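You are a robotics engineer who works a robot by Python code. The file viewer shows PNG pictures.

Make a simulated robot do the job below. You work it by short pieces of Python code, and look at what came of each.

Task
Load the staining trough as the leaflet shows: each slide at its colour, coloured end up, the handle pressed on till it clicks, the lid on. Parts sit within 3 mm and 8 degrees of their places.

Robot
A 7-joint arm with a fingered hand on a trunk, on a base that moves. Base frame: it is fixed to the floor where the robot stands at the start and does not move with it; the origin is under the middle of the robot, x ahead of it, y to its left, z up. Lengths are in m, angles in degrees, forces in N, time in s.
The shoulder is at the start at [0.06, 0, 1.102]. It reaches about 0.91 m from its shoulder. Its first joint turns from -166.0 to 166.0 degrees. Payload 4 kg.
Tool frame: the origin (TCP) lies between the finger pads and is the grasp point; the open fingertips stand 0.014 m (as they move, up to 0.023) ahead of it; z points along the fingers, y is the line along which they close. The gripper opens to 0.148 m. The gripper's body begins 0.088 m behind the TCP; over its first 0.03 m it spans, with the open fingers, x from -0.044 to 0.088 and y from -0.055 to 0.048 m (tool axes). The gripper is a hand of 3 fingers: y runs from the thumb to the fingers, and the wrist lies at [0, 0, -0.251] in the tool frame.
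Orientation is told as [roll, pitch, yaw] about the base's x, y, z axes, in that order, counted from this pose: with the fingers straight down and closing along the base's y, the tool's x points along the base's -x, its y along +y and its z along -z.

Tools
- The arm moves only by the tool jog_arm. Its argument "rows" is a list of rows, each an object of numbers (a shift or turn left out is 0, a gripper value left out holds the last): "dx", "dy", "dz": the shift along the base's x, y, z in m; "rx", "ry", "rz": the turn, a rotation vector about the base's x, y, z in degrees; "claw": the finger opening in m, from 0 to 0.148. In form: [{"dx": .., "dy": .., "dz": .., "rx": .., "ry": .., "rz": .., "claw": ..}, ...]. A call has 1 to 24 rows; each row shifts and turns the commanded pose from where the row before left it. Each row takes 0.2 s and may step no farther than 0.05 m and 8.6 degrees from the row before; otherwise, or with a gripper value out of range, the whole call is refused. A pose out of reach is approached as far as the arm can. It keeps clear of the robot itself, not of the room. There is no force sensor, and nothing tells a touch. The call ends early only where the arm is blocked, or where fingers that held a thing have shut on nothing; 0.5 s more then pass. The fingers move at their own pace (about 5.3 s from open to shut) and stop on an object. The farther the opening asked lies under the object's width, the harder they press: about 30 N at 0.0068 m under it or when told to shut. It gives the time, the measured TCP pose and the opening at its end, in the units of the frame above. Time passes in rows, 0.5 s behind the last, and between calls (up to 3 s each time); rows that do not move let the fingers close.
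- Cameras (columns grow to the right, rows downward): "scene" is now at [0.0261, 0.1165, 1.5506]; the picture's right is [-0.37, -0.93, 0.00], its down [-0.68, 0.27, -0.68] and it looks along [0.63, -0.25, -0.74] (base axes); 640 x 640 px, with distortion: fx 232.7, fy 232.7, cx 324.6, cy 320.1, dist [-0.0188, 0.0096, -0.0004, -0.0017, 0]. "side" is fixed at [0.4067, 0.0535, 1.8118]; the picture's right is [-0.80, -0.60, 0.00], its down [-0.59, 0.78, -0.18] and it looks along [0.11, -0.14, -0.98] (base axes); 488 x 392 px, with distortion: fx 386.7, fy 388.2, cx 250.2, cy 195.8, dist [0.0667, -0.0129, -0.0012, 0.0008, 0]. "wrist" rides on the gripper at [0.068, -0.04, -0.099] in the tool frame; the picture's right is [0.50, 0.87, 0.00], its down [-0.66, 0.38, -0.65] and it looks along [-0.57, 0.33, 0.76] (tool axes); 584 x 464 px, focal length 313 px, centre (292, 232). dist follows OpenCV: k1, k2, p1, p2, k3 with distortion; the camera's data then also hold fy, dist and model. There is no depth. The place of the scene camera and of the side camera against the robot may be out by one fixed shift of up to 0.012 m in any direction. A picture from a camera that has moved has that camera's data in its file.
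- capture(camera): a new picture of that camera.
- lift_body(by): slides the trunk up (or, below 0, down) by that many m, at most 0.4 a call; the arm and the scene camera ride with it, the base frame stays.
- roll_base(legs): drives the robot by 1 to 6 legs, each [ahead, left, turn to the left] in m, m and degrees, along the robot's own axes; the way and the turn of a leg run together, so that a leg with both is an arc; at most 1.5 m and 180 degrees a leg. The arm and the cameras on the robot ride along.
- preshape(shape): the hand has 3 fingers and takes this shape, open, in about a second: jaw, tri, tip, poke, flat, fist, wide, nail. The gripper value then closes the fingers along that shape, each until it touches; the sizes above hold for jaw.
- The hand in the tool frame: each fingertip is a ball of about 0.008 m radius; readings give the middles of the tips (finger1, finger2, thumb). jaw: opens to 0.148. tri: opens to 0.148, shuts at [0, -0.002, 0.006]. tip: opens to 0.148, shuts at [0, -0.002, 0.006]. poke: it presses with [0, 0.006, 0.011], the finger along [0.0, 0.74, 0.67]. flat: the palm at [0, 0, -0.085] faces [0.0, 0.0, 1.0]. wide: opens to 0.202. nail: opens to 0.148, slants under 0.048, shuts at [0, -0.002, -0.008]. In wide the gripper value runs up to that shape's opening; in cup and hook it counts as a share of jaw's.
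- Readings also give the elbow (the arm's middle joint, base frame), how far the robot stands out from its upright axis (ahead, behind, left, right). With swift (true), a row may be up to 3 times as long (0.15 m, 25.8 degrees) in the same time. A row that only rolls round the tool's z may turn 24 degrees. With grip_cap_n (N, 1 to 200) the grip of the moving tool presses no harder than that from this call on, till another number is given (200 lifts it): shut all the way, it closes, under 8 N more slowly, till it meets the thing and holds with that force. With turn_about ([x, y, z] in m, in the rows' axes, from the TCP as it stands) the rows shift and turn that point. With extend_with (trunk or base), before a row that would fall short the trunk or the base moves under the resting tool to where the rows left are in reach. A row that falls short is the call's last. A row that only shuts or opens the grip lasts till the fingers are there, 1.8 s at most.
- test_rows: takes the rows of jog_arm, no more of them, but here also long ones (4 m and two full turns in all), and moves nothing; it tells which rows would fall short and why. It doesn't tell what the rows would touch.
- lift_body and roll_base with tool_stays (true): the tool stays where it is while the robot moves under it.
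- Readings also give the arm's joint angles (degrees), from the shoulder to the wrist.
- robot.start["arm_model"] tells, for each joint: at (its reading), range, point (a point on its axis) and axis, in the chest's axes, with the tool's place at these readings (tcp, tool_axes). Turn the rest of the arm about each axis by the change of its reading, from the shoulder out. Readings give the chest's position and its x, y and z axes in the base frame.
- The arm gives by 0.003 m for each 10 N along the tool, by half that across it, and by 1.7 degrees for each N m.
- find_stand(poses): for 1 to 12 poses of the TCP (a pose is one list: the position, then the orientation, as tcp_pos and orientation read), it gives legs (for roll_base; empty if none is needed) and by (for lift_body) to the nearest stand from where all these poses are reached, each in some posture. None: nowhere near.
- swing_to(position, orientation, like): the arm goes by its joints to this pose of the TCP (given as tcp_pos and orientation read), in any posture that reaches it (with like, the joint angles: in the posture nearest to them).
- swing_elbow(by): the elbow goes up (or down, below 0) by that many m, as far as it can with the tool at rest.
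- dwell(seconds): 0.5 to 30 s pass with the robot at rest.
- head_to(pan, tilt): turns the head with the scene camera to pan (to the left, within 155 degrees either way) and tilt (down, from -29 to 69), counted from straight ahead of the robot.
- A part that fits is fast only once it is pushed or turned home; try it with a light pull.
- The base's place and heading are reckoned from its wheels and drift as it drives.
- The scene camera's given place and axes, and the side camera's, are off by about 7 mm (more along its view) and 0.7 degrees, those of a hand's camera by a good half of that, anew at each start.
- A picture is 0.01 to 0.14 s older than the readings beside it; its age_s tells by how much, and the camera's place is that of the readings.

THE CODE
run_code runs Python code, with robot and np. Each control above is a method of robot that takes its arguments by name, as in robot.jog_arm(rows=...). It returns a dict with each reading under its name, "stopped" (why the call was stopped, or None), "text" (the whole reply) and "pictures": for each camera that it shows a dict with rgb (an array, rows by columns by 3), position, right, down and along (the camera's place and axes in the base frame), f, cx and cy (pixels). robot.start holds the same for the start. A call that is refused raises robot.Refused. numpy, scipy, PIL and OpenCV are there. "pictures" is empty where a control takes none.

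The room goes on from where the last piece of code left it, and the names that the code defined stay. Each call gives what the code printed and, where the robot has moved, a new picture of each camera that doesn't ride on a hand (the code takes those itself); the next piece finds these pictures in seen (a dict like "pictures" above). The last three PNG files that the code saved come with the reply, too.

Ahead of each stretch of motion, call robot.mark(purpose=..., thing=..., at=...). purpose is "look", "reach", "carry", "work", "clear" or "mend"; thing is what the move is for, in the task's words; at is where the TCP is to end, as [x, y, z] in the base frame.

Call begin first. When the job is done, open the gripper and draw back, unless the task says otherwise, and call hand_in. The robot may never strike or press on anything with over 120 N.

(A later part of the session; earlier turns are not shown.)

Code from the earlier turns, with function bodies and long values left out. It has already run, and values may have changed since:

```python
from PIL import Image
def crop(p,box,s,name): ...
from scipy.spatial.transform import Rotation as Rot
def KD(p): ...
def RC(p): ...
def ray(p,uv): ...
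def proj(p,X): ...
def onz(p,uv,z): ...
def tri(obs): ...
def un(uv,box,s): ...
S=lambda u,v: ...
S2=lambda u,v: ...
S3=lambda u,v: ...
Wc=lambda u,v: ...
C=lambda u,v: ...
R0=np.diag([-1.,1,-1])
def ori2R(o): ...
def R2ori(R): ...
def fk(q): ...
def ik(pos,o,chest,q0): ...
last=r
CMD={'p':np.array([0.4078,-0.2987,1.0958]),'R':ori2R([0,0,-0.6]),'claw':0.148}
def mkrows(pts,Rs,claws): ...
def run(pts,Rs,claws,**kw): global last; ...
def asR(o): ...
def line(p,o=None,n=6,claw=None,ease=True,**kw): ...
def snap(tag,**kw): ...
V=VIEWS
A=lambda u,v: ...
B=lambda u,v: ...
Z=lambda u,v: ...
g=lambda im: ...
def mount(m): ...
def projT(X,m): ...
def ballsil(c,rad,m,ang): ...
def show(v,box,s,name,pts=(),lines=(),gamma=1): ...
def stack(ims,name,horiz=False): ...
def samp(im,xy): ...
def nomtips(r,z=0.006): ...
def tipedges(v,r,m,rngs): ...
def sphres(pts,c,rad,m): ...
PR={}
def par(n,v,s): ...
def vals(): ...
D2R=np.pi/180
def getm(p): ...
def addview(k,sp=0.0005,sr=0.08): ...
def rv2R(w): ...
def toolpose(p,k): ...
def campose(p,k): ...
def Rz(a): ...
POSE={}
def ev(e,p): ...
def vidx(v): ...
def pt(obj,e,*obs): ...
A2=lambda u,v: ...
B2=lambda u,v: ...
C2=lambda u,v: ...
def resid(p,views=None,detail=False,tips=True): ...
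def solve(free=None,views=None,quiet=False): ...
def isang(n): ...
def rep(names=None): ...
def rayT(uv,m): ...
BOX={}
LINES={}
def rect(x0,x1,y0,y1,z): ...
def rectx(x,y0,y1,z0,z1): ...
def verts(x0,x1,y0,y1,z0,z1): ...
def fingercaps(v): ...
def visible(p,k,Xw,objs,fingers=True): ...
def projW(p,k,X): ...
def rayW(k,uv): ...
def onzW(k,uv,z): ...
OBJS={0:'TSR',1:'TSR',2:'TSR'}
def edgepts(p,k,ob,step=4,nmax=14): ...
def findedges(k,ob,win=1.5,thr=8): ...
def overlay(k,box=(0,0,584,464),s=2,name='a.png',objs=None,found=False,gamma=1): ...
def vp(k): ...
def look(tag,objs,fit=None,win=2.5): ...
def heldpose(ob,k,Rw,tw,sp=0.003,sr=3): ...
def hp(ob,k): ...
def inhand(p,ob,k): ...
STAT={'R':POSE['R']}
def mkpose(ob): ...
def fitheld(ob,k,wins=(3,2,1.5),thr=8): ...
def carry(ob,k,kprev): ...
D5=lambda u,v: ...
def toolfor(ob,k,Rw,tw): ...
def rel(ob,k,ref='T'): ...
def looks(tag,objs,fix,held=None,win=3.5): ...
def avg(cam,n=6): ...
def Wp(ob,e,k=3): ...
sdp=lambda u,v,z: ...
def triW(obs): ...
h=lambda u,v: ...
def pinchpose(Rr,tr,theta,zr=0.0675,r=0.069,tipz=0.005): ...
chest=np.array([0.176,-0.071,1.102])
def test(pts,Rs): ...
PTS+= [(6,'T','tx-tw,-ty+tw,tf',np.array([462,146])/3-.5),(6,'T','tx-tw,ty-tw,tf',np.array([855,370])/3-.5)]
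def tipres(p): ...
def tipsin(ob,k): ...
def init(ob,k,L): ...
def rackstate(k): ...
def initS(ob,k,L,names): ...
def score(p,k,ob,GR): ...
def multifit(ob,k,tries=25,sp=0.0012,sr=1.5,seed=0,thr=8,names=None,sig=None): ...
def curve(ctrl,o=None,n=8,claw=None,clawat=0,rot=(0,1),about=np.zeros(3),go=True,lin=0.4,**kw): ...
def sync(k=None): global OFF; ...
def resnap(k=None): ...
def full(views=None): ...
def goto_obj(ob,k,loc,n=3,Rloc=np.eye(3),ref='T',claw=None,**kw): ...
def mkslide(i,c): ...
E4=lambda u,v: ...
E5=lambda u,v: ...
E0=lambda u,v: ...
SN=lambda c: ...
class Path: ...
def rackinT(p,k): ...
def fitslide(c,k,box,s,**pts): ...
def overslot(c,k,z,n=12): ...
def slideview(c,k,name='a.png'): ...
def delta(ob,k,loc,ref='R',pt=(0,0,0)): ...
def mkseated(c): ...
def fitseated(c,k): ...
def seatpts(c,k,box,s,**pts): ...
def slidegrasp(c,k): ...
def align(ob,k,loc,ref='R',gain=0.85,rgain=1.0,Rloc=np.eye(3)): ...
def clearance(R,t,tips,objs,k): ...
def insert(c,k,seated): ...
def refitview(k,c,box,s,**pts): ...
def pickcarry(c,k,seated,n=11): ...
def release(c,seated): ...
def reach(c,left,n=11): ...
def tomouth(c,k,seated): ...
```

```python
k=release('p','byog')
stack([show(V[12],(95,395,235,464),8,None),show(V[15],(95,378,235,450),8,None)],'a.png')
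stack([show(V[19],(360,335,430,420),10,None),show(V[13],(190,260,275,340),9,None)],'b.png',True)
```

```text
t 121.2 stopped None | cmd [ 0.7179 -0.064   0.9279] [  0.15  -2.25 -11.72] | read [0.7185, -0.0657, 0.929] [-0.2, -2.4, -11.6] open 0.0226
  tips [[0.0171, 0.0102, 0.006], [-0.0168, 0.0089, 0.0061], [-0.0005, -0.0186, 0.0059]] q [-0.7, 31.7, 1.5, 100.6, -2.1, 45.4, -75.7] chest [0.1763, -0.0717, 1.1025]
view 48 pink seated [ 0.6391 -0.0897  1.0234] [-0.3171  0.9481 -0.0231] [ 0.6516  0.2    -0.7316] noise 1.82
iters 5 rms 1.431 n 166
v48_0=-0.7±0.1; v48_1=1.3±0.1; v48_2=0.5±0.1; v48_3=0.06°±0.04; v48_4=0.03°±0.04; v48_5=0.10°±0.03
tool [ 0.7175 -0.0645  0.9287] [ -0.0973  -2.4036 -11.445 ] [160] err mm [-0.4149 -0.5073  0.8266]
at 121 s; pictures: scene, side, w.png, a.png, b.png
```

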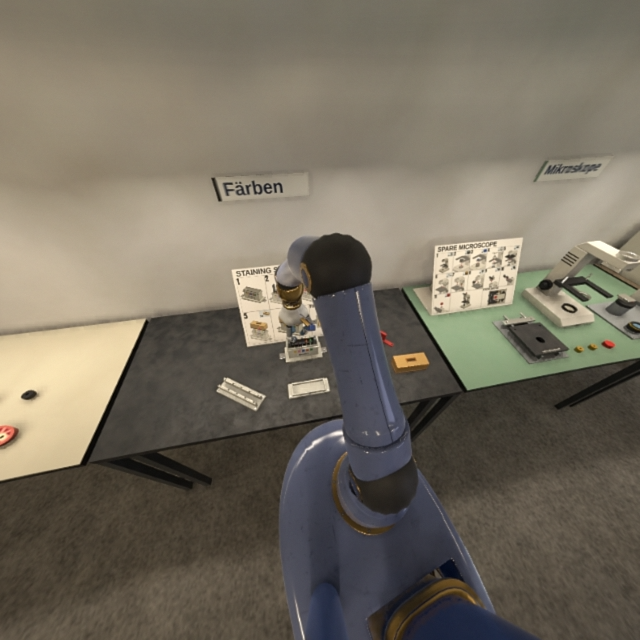

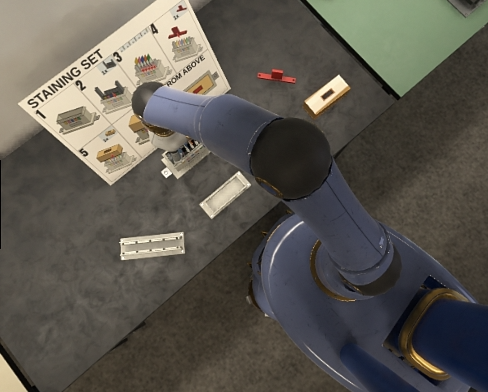

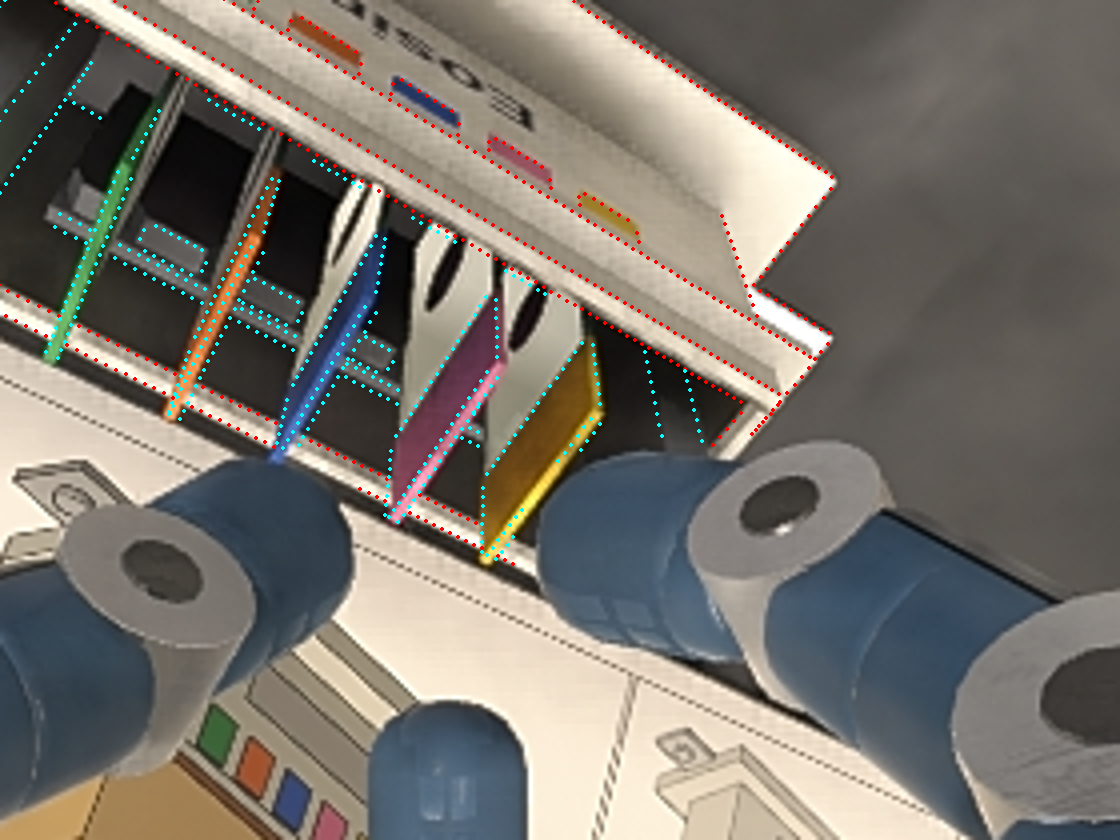

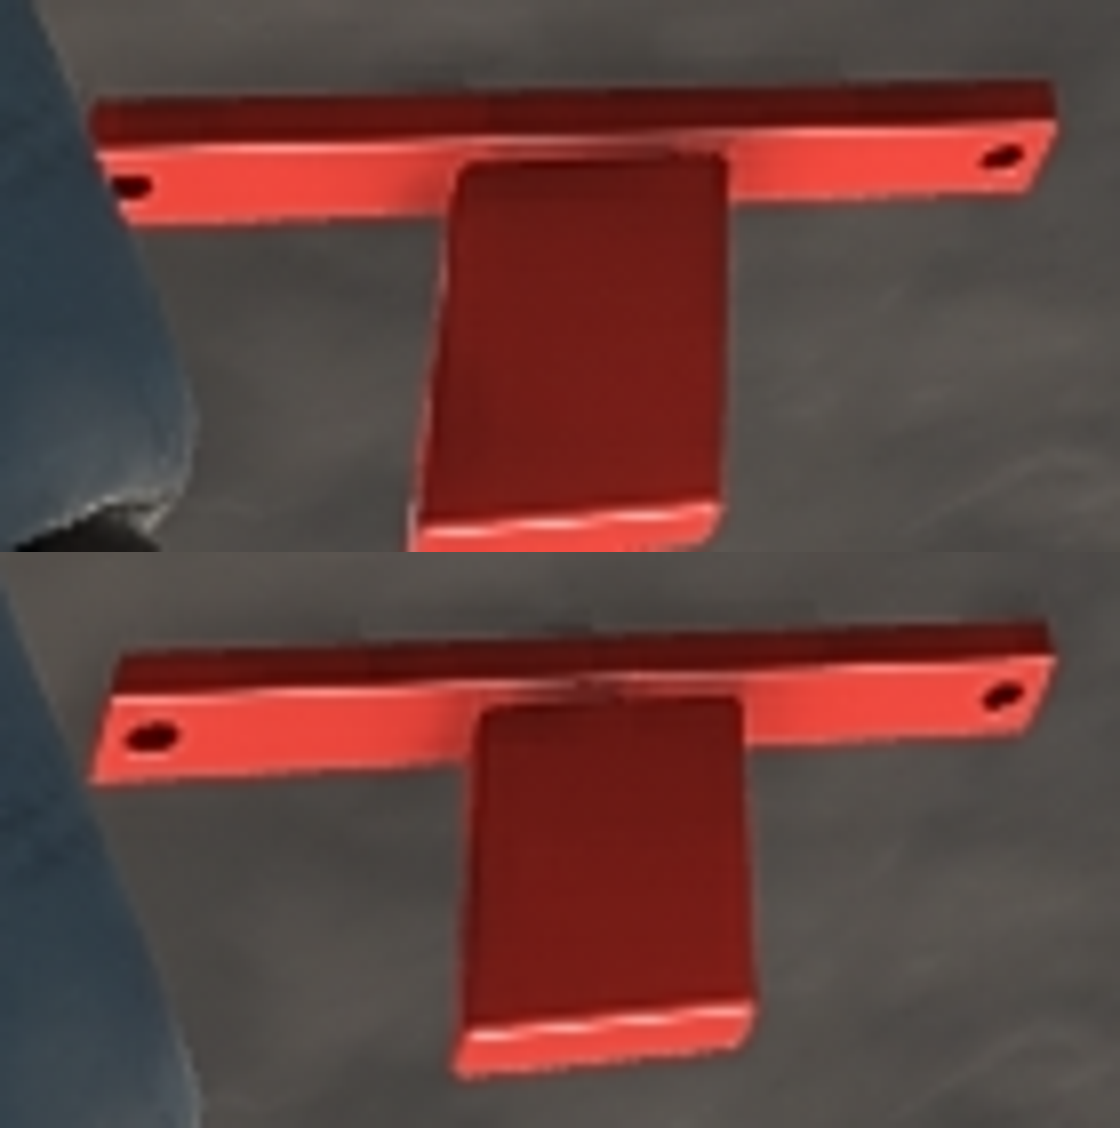

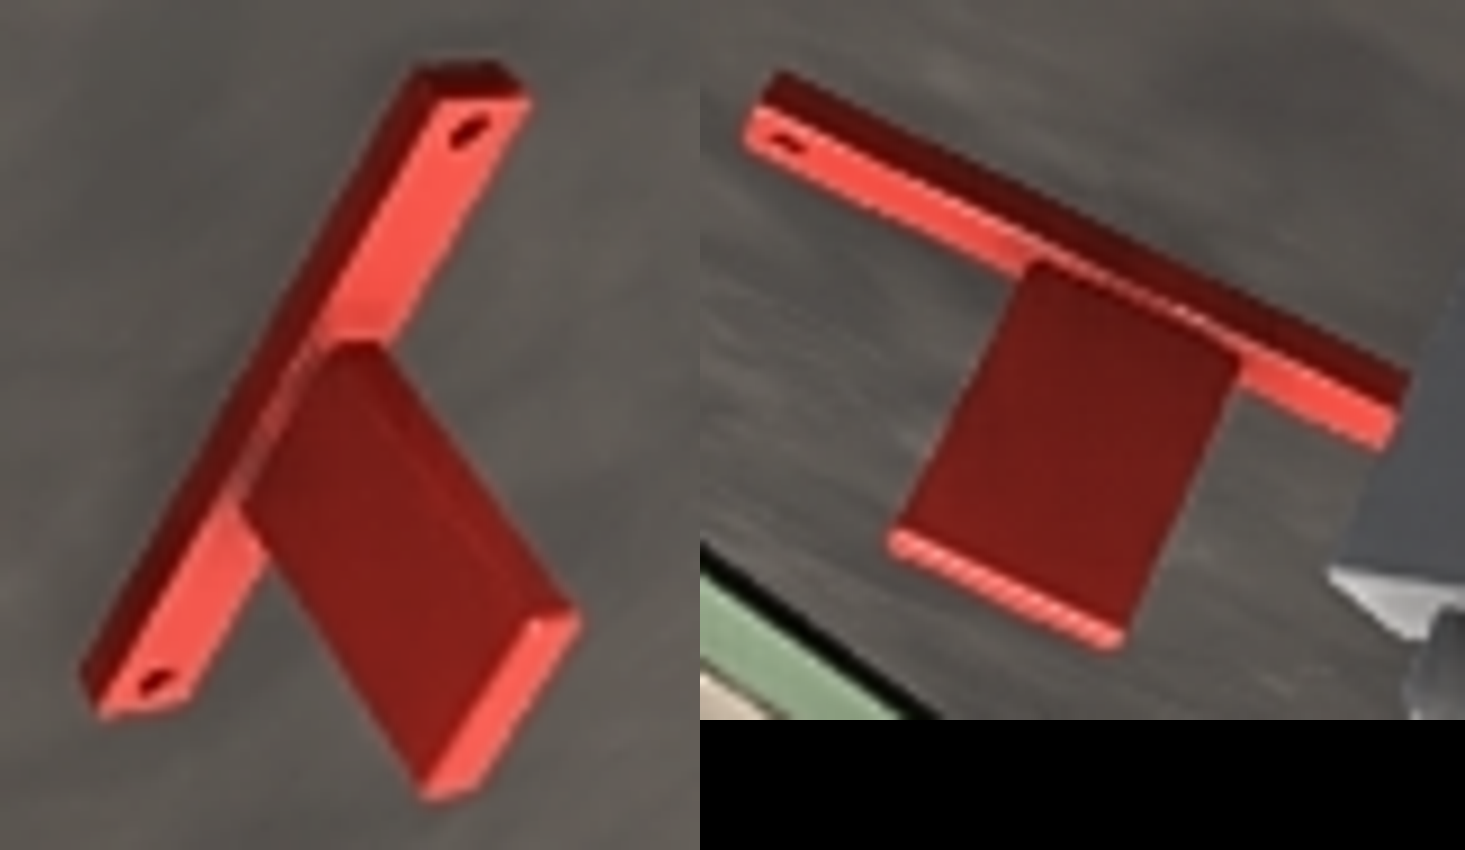

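```python
seatpts('p',48,(180,60),4,tn=(503,362),tf=(393,523),mn=(498,294))
for n_,v,sg in [('H_x',.662,.01),('H_y',-.396,.01),('H_a',-62*D2R,.1),('ax',.007,.002),('ay',.054,.003),('az',.006,.002),('gx',.004,.002),('gy',.015,.003),('gz',.046,.005),('ah',.048,.002)]: par(n_,v,sg)
STAT['H']=lambda p,k:(Rz(p['H_a']),np.array([p['H_x'],p['H_y'],p['zt']]));POSE['H']=mkpose('H')
BOX['H']=['-ax,ax,-ay,ay,0,az','-gx,gx,-gy,gy,0,gz']
LINES['H']=rect('-ax','ax','-ay','ay','az')+rect('-ax','ax','-ay','ay','0')+verts('-ax','ax','-ay','ay','0','az')+rect('-gx','gx','-gy','gy','gz')+verts('-gx','gx','-gy','gy','az','gz')+rect('-gx','gx','-gy','gy','az')
H12=lambda u,v:(V[12],un((u,v),(95,395),8));H15=lambda u,v:(V[15],un((u,v-552),(95,378),8));H19=lambda u,v:(V[19],un((u,v),(360,335),10));H13=lambda u,v:(V[13],un((u-700,v),(190,260),9))
pt('H','0,ah,az',H12(1001,157),H15(1002,697),H19(468,130),(V[7],h(120,85)),(V[0],h(312,425)));pt('H','0,-ah,az',H12(130,187),H15(152,738),H19(156,683),H13(788,142),(V[0],h(274,312)))
pt('H','-ax,ay,az',H12(1060,119),H15(1058,656),H19(441,100),H13(1399,412));pt('H','ax,ay,az',H12(1029,192),H15(1027,730),H19(535,97),H13(1381,452));pt('H','-ax,ay,0',H12(1050,79),H15(1045,620),H19(415,62),H13(1413,373))
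pt('H','-ax,-ay,az',H15(112,696),H19(98,719),H13(753,106));pt('H','ax,-ay,az',H15(89,786),H19(185,706),H13(741,146));pt('H','-ax,-ay,0',H15(125,654),H12(97,101),H19(76,672),H13(778,68))
pt('H','-gx,gy,gz',H12(724,500),H15(757,1002),H19(531,618),H13(1128,632));pt('H','gx,gy,gz',H15(742,1047),H19(586,612));pt('H','-gx,-gy,gz',H12(415,527),H15(462,1032),H19(422,803),H13(893,524));pt('H','gx,-gy,gz',H15(450,1080),H19(474,790))
HN=['H_x','H_y','H_a','ax','ay','az','gx','gy','gz','ah'];solve(HN,[0,7,12,13,15,19]);rep(HN)
for t,r_ in resid(vals(),[0,7,12,13,15,19],detail=True):
    if t[1]=='H' and np.abs(r_).max()>2: print(t,r_*0.4)
for yaw in (28,-152):
    print(ik(np.array([.662,-.396,.84]),[0,0,yaw],chest,np.array(last['joint angles'])),ik(np.array([.716,-.08,.93]),[0,0,yaw+50],chest,np.array(last['joint angles'])))
show(V[7],(90,260,220,420),7,'a.png');Image.open('a.png').rotate(180).save('a.png')
```

```text
pL_a=-0.38°±0.35; pDX=-0.0±0.4; pDY=0.1±0.4; pDZ=-0.1±0.8
iters 7 rms 1.076 n 2214
H_x=656.9±0.1; H_y=-397.8±0.2; H_a=-61.91°±0.16; ax=7.5±0.2; ay=52.9±0.1; az=4.6±0.2; gx=3.0±0.3; gy=15.1±0.1; gz=41.8±0.2; ah=47.9±0.1
(19, 'H', '0,ah,az') [1.9763 1.0639]
(19, 'H', '0,-ah,az') [1.9743 1.4567]
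(19, 'H', '-ax,ay,az') [1.4258 1.2363]
(13, 'H', '-ax,ay,az') [14.4576  7.3234]
(12, 'H', 'ax,ay,az') [-0.9294 -0.7547]
(15, 'H', 'ax,ay,az') [-0.978  -0.1642]
(19, 'H', 'ax,ay,az') [1.9885 0.8677]
(13, 'H', 'ax,ay,az') [12.3405  6.0391]
(19, 'H', '-ax,ay,0') [1.53   1.9489]
(13, 'H', '-ax,ay,0') [14.2665  7.9919]
(19, 'H', '-ax,-ay,az') [1.5733 1.1975]
(19, 'H', 'ax,-ay,az') [2.3257 0.9641]
(19, 'H', '-ax,-ay,0') [1.8629 2.5375]
(19, 'H', '-gx,gy,gz') [2.6344 1.1929]
(15, 'H', 'gx,gy,gz') [ 0.1689 -2.0754]
(19, 'H', 'gx,gy,gz') [1.2121 1.1517]
(19, 'H', '-gx,-gy,gz') [2.2339 0.8053]
(15, 'H', 'gx,-gy,gz') [-0.0814 -2.2979]
(19, 'H', 'gx,-gy,gz') [1.0523 1.3629]
(array([  41.,   50.,    5.,   85.,   -5.,   45., -152.]), np.float64(0.0)) (array([   7.,   33.,    8.,   98.,   -6.,   49., -164.]), np.float64(0.0))
(array([ 29.,  50., -13.,  85.,  14.,  46.,  15.]), np.float64(0.0)) (array([-4., 33., -7., 98.,  5., 49.,  7.]), np.float64(0.0))
at 121 s; pictures: a.png
```

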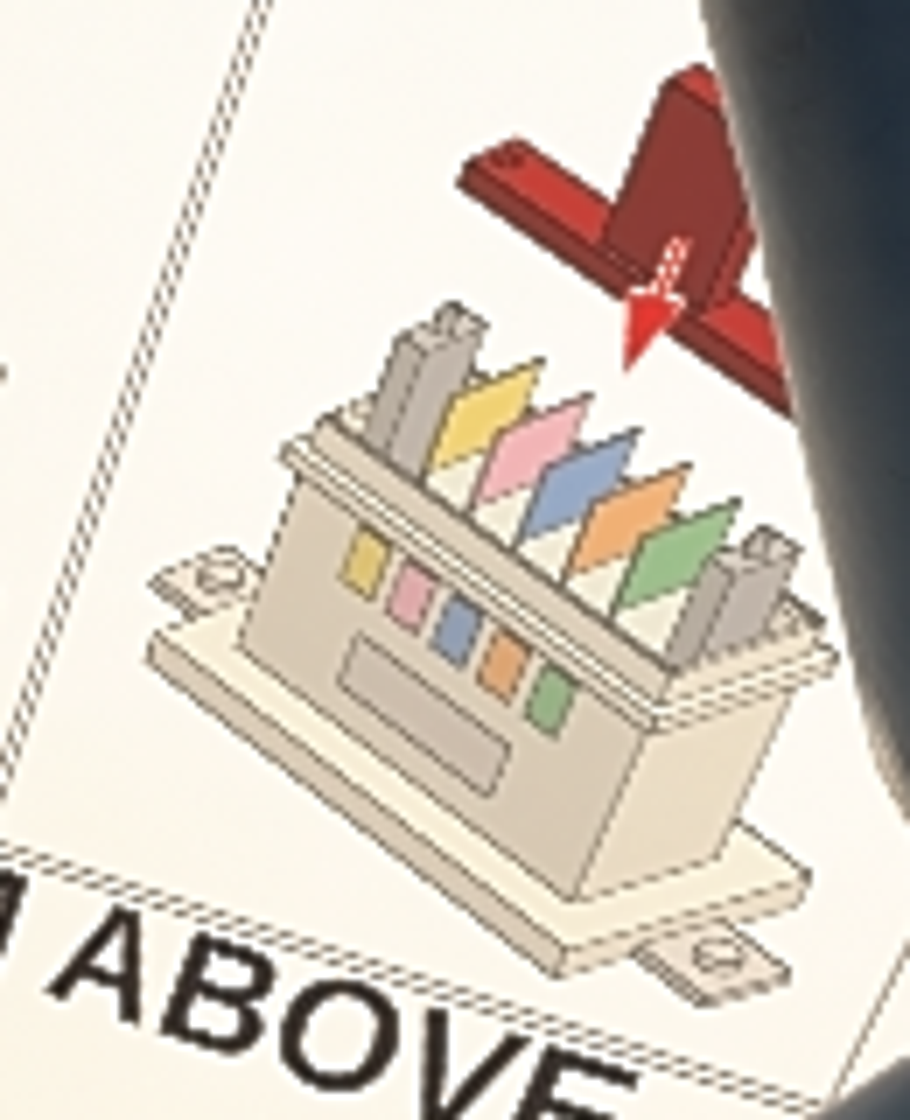

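```python
PTS[:]=[q for q in PTS if not(q[1]=='H' and (q[0]==19 or (q[0]==13 and ',ay,' in q[2])))]
solve(HN,[0,7,12,13,15]);rep(HN)
p=vals();RH,tH=STAT['H'](p,0);yawH=p['H_a']/D2R-90;RG=ori2R([0,0,yawH])
G=tH+[0,0,p['az']+0.0095+0.006]+RG@[0,0.003,0];print(G,yawH)
robot.mark(purpose='reach',thing='handle',at=G.tolist())
curve([CMD['p']+[-0.02,-0.08,0.03],G+[0,0.01,0.11],G+[0,0,0.052]],RG,n=21,claw=0.032,lin=0.55)
snap('above handle');k=len(V)-1;addview(k);OBJS[k]='TSH'
overlay(k,name='w.png')
```

```text
iters 3 rms 0.902 n 1870
H_x=656.8±0.2; H_y=-397.6±0.2; H_a=-61.96°±0.16; ax=7.2±0.2; ay=53.1±0.1; az=5.3±0.2; gx=4.0±0.2; gy=15.0±0.1; gz=43.0±0.2; ah=47.9±0.1
[ 0.6582 -0.4002  0.8203] -151.95546815876781
t 125.8 stopped None | cmd [ 0.6582 -0.4002  0.8723] [   0.      0.   -151.96] | read [0.6586, -0.4015, 0.8712] [-0.2, -0.4, -151.6] open 0.0316
  tips [[0.0196, 0.0126, 0.0061], [-0.0199, 0.0121, 0.0051], [-0.001, -0.0243, 0.0051]] q [17.9, 50.3, -30.0, 84.8, 28.5, 53.0, 4.7] chest [0.1766, -0.0719, 1.1014]
view 49 above handle [ 0.7016 -0.3346  0.9697] [ 0.8517 -0.5239 -0.0064] [-0.3473 -0.5554 -0.7555] noise 1.23
at 126 s; pictures: scene, side, w.png
```

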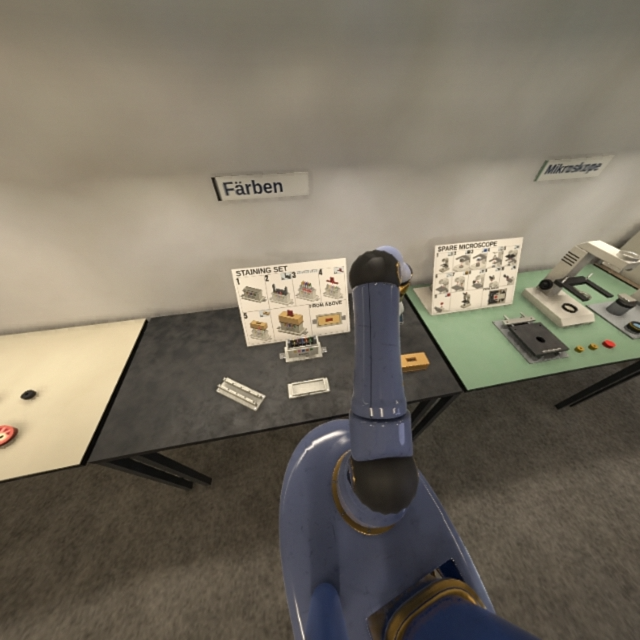

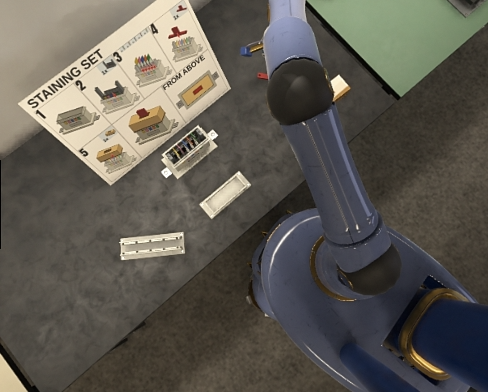

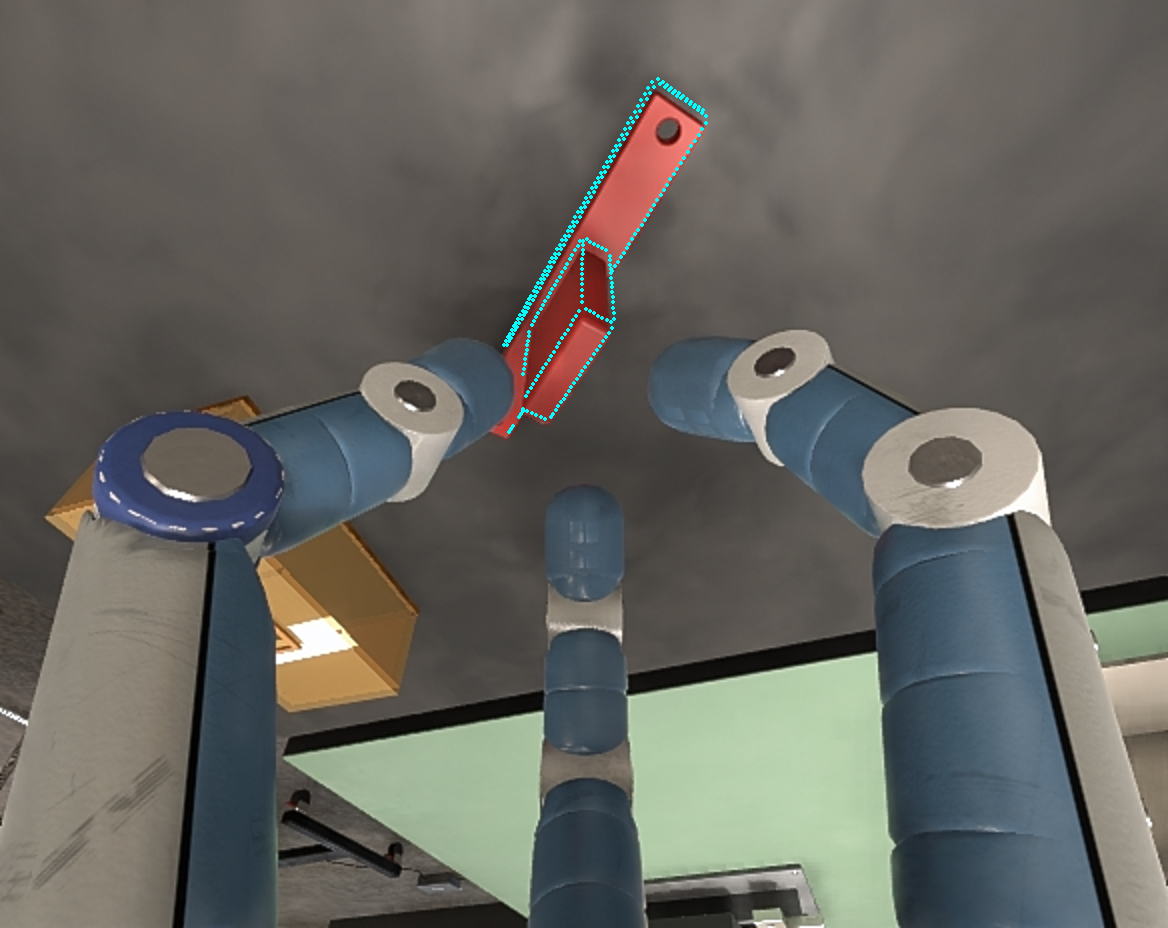

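```python
show(V[49],(235,30,370,230),7,'a.png')
```

```text
at 126 s; pictures: a.png
```

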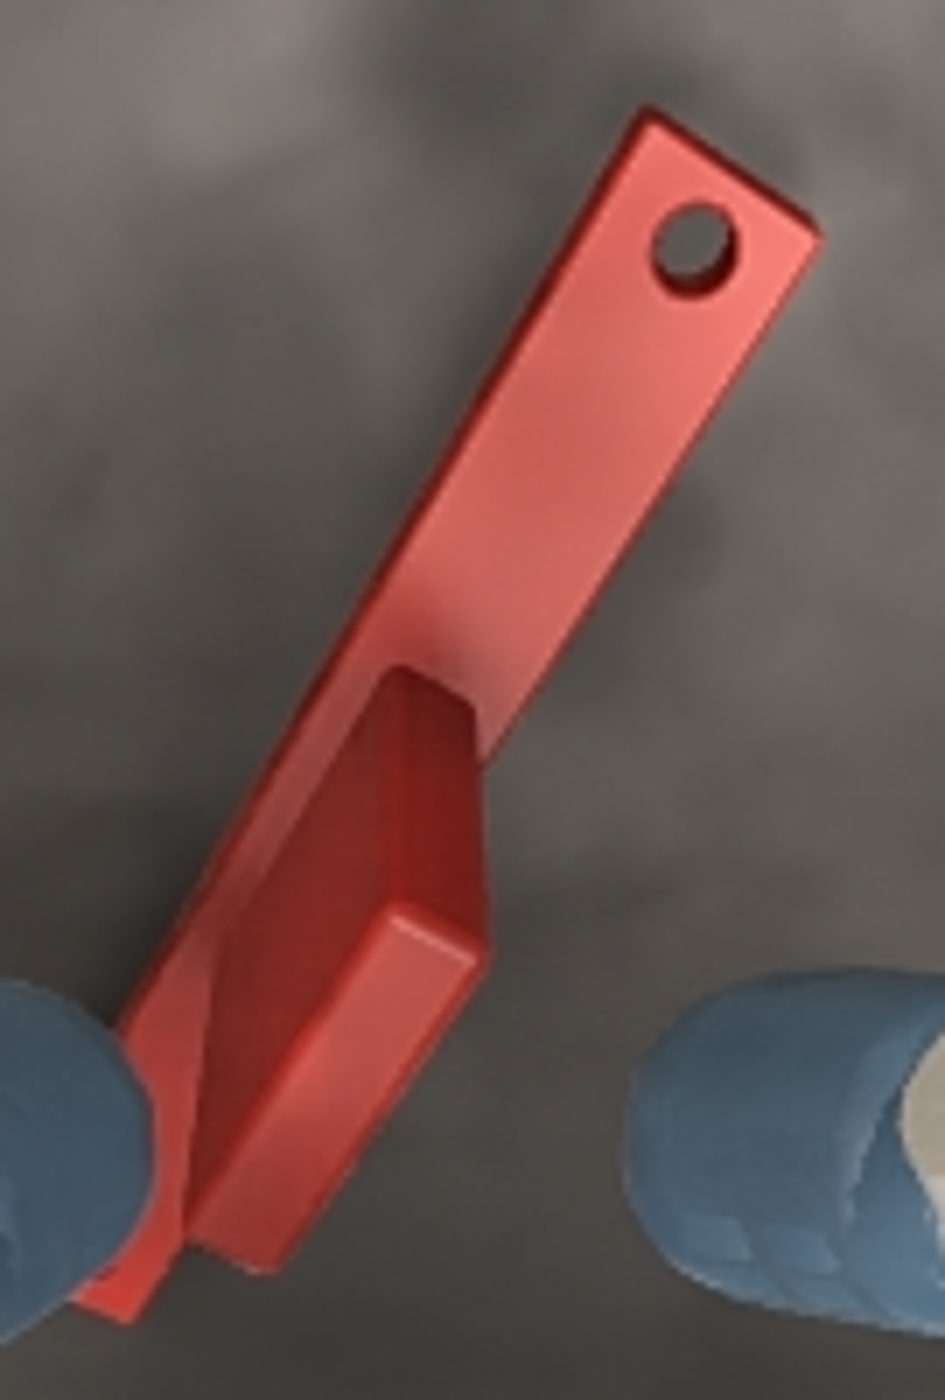

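```python
H49=lambda u,v:(V[49],un((u,v),(235,30),7))
for e,uv in [('0,ah,az',(696,251)),('-ax,ay,az',(650,121)),('ax,ay,az',(823,240)),('-ax,ay,0',(643,102)),('ax,-ay,az',(131,1327)),('-gx,gy,az',(394,657)),('gx,gy,az',(476,708)),('-gx,gy,gz',(397,897)),('gx,gy,gz',(496,952)),('gx,-gy,gz',(275,1287)),('-gx,-gy,gz',(182,1238))]: pt('H',e,H49(*uv))
VH=[0,7,11,12,13,14,15,49]
solve(HN+sum([vp(k) for k in VH],[]),VH);rep(HN+vp(49))
for k_ in (11,12,14,15): OBJS[k_]='TSRH'
for k_ in (11,12,14,15,49): findedges(k_,'H',1.3)
solve(HN+sum([vp(k) for k in VH],[]),VH);rep(HN+vp(49))
for t,r_ in resid(vals(),[49],detail=True):
    if t[1]=='H' and '|' not in t[2]: print(t,r_*0.4)
p=vals();RH,tH=STAT['H'](p,0);yawH=p['H_a']/D2R-90;RG=ori2R([0,0,yawH])
G=tH+[0,0,p['az']+0.0085+0.006]+RG@[0,0.0025,0];Rk,tk=toolpose(p,49);print(G,tk,CMD['p'])
line(G-0.6*(tk-CMD['p']),RG,n=6,claw=0.028)
k=looks('at handle','TSH','H',win=3);tipsin('H',k)
overlay(k,(180,60,440,310),4,'w.png')
```

```text
iters 6 rms 0.912 n 2770
H_x=656.6±0.2; H_y=-397.5±0.2; H_a=-61.83°±0.11; ax=6.9±0.1; ay=52.8±0.1; az=5.6±0.2; gx=3.7±0.1; gy=14.9±0.1; gz=43.0±0.2; ah=47.9±0.1; v49_0=0.9±0.2; v49_1=1.8±0.2; v49_2=-0.1±0.3; v49_3=0.04°±0.08; v49_4=-0.07°±0.07; v49_5=-0.01°±0.08
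iters 5 rms 0.958 n 3202
H_x=656.6±0.1; H_y=-397.4±0.1; H_a=-61.86°±0.06; ax=6.9±0.0; ay=52.9±0.1; az=5.5±0.1; gx=3.6±0.0; gy=14.7±0.0; gz=43.1±0.1; ah=47.9±0.1; v49_0=0.9±0.1; v49_1=2.1±0.1; v49_2=0.1±0.2; v49_3=-0.11°±0.06; v49_4=-0.21°±0.06; v49_5=0.05°±0.06
(49, 'H', '0,ah,az') [-0.2212  0.3438]
(49, 'H', '-ax,ay,az') [-0.0537 -0.3054]
(49, 'H', 'ax,ay,az') [ 0.2809 -0.0558]
(49, 'H', '-ax,ay,0') [-0.1045 -0.1832]
(49, 'H', 'ax,-ay,az') [-0.0775  0.129 ]
(49, 'H', '-gx,gy,az') [ 0.0726 -0.133 ]
(49, 'H', 'gx,gy,az') [ 0.2811 -0.6909]
(49, 'H', '-gx,gy,gz') [-0.3524  0.8897]
(49, 'H', 'gx,gy,gz') [-0.0914  0.5396]
(49, 'H', 'gx,-gy,gz') [-0.1569 -0.8816]
(49, 'H', '-gx,-gy,gz') [-0.1678  0.1889]
[ 0.6578 -0.3996  0.8195] [ 0.66   -0.3994  0.8712] [ 0.6582 -0.4002  0.8723]
t 127.5 stopped None | cmd [ 0.6567 -0.4     0.8202] [   0.      0.   -151.86] | read [0.6577, -0.4004, 0.8213] [-0.2, -0.3, -151.5] open 0.0294
  tips [[0.0187, 0.0109, 0.0063], [-0.0188, 0.0107, 0.006], [0.0001, -0.0221, 0.0066]] q [19.4, 55.1, -27.4, 85.1, 30.4, 47.7, 3.3] chest [0.1766, -0.0719, 1.1014]
view 50 at handle [ 0.6984 -0.3331  0.9198] [ 0.8528 -0.5223 -0.0058] [-0.3467 -0.5575 -0.7543] noise 2.09
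iters 4 rms 1.168 n 122
v50_0=2.0±0.0; v50_1=1.7±0.0; v50_2=-0.3±0.1; v50_3=-0.07°±0.05; v50_4=0.06°±0.05; v50_5=0.06°±0.04
tool [ 0.6592 -0.3986  0.8209] [  -0.1647   -0.4029 -151.4374] [116] err mm [2.5269 1.4676 0.6906]
tips in H [[13.1, 20.5, 14.9], [13.1, -17.0, 15.5], [-19.8, 1.6, 14.8]]
at 127 s; pictures: scene, side, w.png
```

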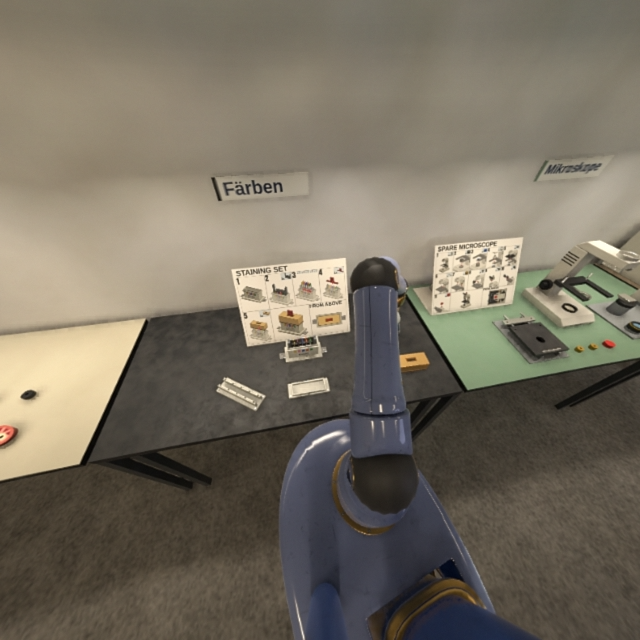

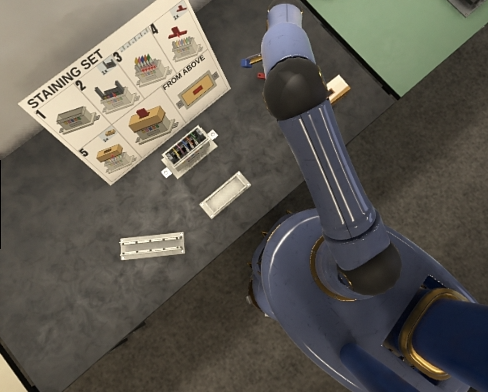

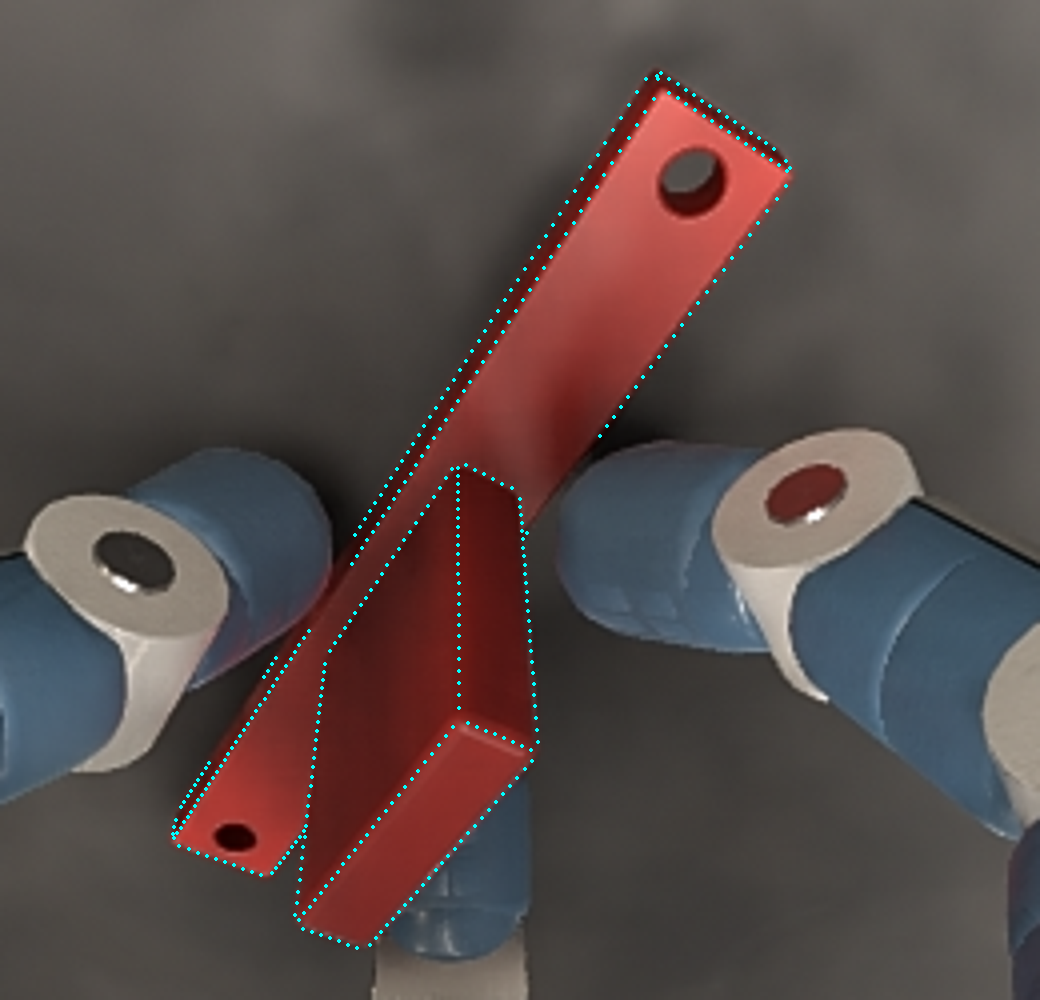

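```python
pt('H','0,ah,az',(V[50],un((692,183),(180,60),4)));pt('H','0,-ah,az',(V[50],un((235,837),(180,60),4)))
VH+=[50];solve(HN+sum([vp(k) for k in VH],[]),VH);findedges(50,'H',1.2);findedges(49,'H',1.2);solve(HN+sum([vp(k) for k in VH],[]),VH);rep(HN+vp(50));tipsin('H',50)
p=vals();RH,tH=STAT['H'](p,0)
Path().steps([RH@[0.0006,-0.0013,-0.0006]]).hold(1,0.0).go(grip_cap_n=8)
k=looks('handle gripped','TSH','H',win=3);tipsin('H',k)
overlay(k,(180,60,440,310),4,'w.png')
```

```text
iters 4 rms 0.964 n 3328
iters 4 rms 0.96 n 3332
H_x=656.5±0.1; H_y=-397.3±0.1; H_a=-61.84°±0.05; ax=6.8±0.0; ay=52.9±0.1; az=5.6±0.1; gx=3.6±0.0; gy=14.6±0.0; gz=43.2±0.1; ah=48.0±0.1; v50_0=2.0±0.1; v50_1=1.8±0.1; v50_2=-0.2±0.1; v50_3=-0.11°±0.05; v50_4=0.10°±0.05; v50_5=0.04°±0.06
tips in H [[13.1, 20.5, 15.0], [13.1, -17.0, 15.6], [-19.8, 1.7, 14.9]]
t 129.9 stopped None | cmd [ 0.6558 -0.4012  0.8196] [   0.      0.   -151.86] | read [0.655, -0.4004, 0.8203] [-0.2, -0.3, -151.5] open 0.0104
  tips [[0.0086, 0.0068, 0.0047], [-0.0055, 0.0066, 0.0048], [0.0007, -0.0137, 0.0049]] q [19.5, 55.0, -27.4, 85.4, 30.4, 47.4, 3.0] chest [0.1766, -0.0719, 1.1014]
view 51 handle gripped [ 0.6975 -0.3336  0.9184] [ 0.8526 -0.5226 -0.0062] [-0.3467 -0.5569 -0.7548] noise 2.22
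iters 2 rms 1.615 n 31
v51_0=1.1±0.0; v51_1=0.8±0.1; v51_2=1.5±0.2; v51_3=-0.03°±0.08; v51_4=-0.06°±0.07; v51_5=-0.08°±0.07
tool [ 0.6564 -0.3998  0.8215] [  -0.165    -0.2621 -151.583 ] [25] err mm [0.6226 1.4011 1.8559]
tips in H [[8.9, 7.4, 17.2], [8.8, -6.7, 17.1], [-11.5, -0.6, 17.1]]
at 130 s; pictures: scene, side, w.png
```

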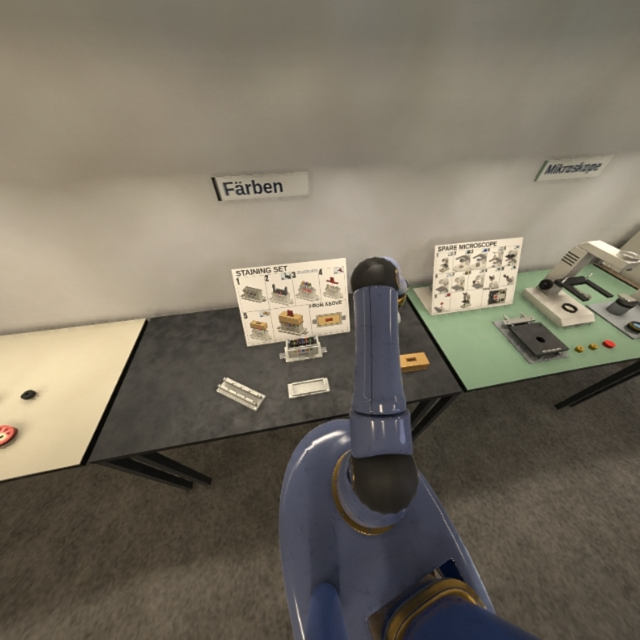

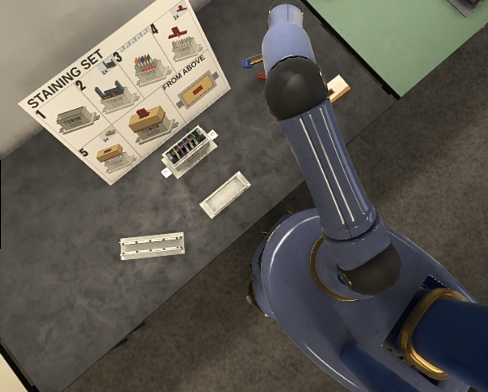

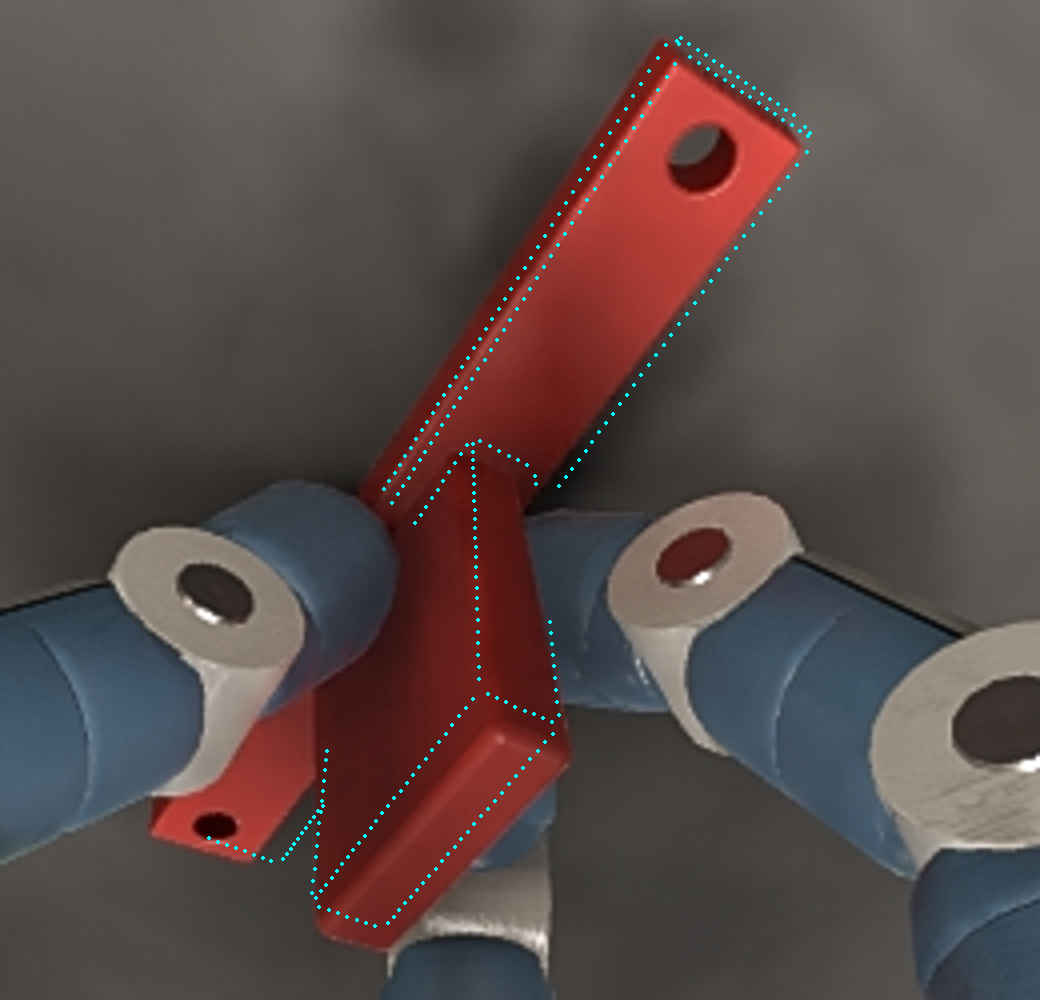

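```python
for i in range(6): PR[f'v51_{i}'][0]=PR[f'v50_{i}'][0]
heldpose('H',51,*STAT['H'](vals(),51))
u4=lambda u,v:un((u,v),(180,60),4)
HP=[('0,ah,az',u4(702,158)),('0,-ah,az',u4(215,826)),('-ax,ay,az',u4(677,60)),('ax,ay,az',u4(806,147)),('-ax,ay,0',u4(662,35)),('-ax,-ay,az',u4(148,833)),('ax,-ay,az',u4(247,865)),('-gx,gy,az',u4(457,446)),('gx,gy,gz',u4(574,757)),('-gx,-gy,gz',u4(312,937)),('gx,-gy,gz',u4(382,957))]
init('H',51,HP);fitheld('H',51,(1.5,1.2));tipsin('H',51)
R,t=inhand(vals(),'H',51);print(t,Rot.from_matrix(R0@R@Rz(-np.pi/2)).as_euler('xyz',degrees=True))
overlay(51,(180,60,440,310),4,'w.png')
```

```text
iters 7 rms 0.897 n 28
iters 3 rms 0.993 n 94
hH51_0=-0.2±0.0; hH51_1=0.2±0.0; hH51_2=0.4±0.1; hH51_3=0.23°±0.08; hH51_4=0.13°±0.06; hH51_5=-0.19°±0.06
H world [ 0.6555 -0.3937  0.8002] [  0.4964   5.988  -63.0709] 88
tips in H [[10.3, 8.3, 15.8], [10.5, -5.8, 16.0], [-9.9, -0.2, 13.7]]
[ 0.0009 -0.0052  0.0195] [-5.8268  0.94   -1.6561]
at 130 s; pictures: w.png
```

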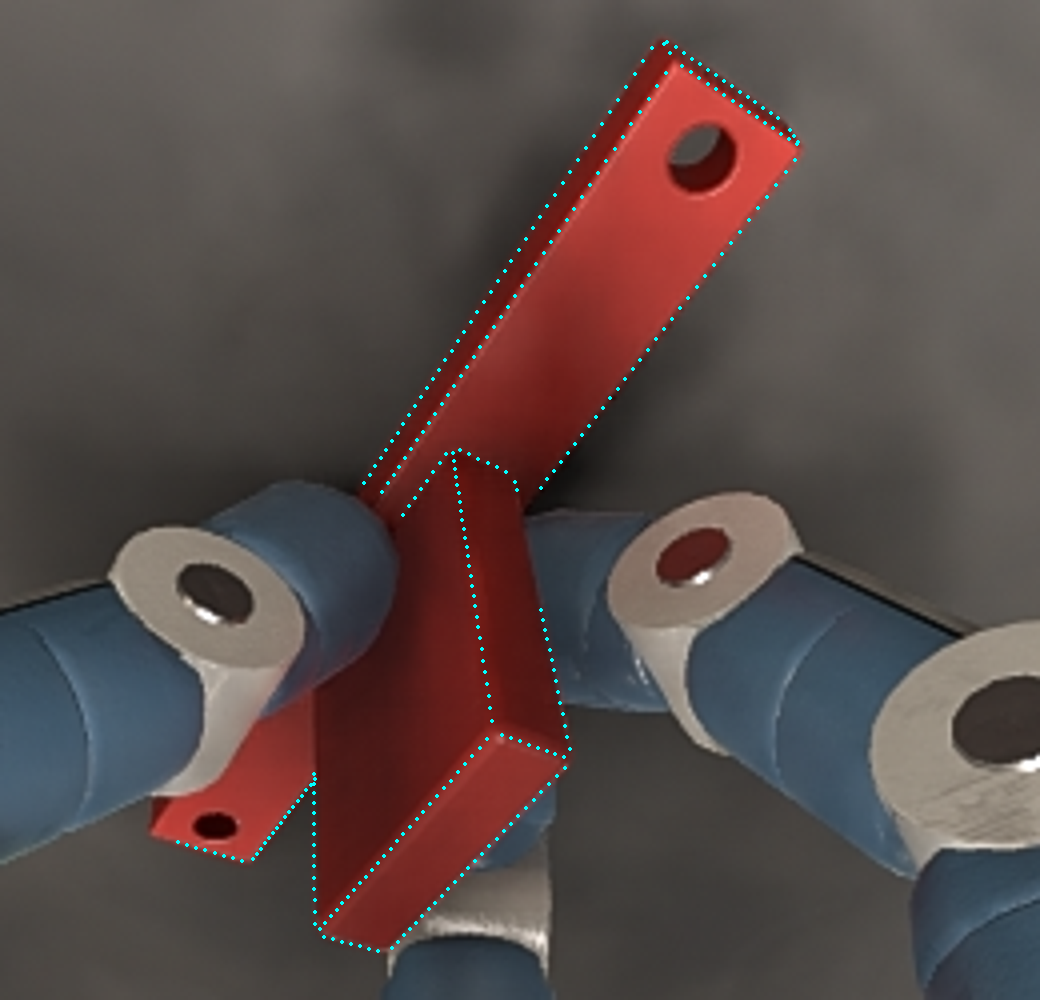

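```python
p=vals();Rw,tw=rackinT(p,51);Rh,th_=inhand(p,'H',51);goal=tw+Rw@[0,0,p['ph']+p['pin']+0.012];G,RG=toolfor('H',51,Rw,goal);print(G,R2ori(RG))
robot.mark(purpose='carry',thing='handle',at=(G-[0,0,0.018]).tolist())
a=CMD['p']+CMD['R']@th_
curve([a+[0,0,0.09],goal+[-0.015,-0.04,0.05],goal],RG,n=17,about=th_,lin=0.2,rot=(0.08,0.92))
k=looks('handle over pins','TRbyogpH','TR','H',win=4)
fitheld('H',k,(2,1.2));rel('H',k,'R')
overlay(k,(150,20,470,340),4,'a.png')
```

```text
[ 0.7194 -0.0809  0.9265] [   5.7983   -1.1029 -100.4562]
t 133.8 stopped None | cmd [ 0.7194 -0.0809  0.9265] [   5.8    -1.1  -100.46] | read [0.719, -0.0783, 0.9251] [5.6, -1.3, -100.2] open 0.0109
  tips [[0.0095, 0.0053, 0.0039], [-0.0056, 0.0052, 0.0049], [0.0003, -0.0149, 0.0059]] q [-16.6, 31.9, -20.3, 103.6, 12.8, 41.4, -0.1] chest [0.176, -0.0724, 1.1018]
view 52 handle over pins [ 0.6832 -0.0027  1.0188] [0.9373 0.3408 0.0725] [ 0.2888 -0.6438 -0.7085] noise 2.17
iters 4 rms 1.566 n 149
v52_0=0.4±0.1; v52_1=0.9±0.1; v52_2=0.2±0.1; v52_3=0.09°±0.04; v52_4=0.05°±0.04; v52_5=-0.10°±0.03
tool [ 0.7193 -0.0785  0.9256] [   5.5035   -1.2122 -100.3152] [100, 43] err mm [-0.0574  2.3895 -0.973 ]
iters 4 rms 1.463 n 232
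hH52_0=-0.2±0.0; hH52_1=-0.6±0.0; hH52_2=0.2±0.1; hH52_3=0.46°±0.08; hH52_4=-0.52°±0.06; hH52_5=0.70°±0.05
H world [ 0.7154 -0.0776  0.9054] [ -0.5861   0.7155 -12.638 ] 83
H in R mm [-1.3667  1.9676 96.5326] deg [-0.5861  0.7155 -0.6294]
at 134 s; pictures: scene, side, w.png, a.png
```

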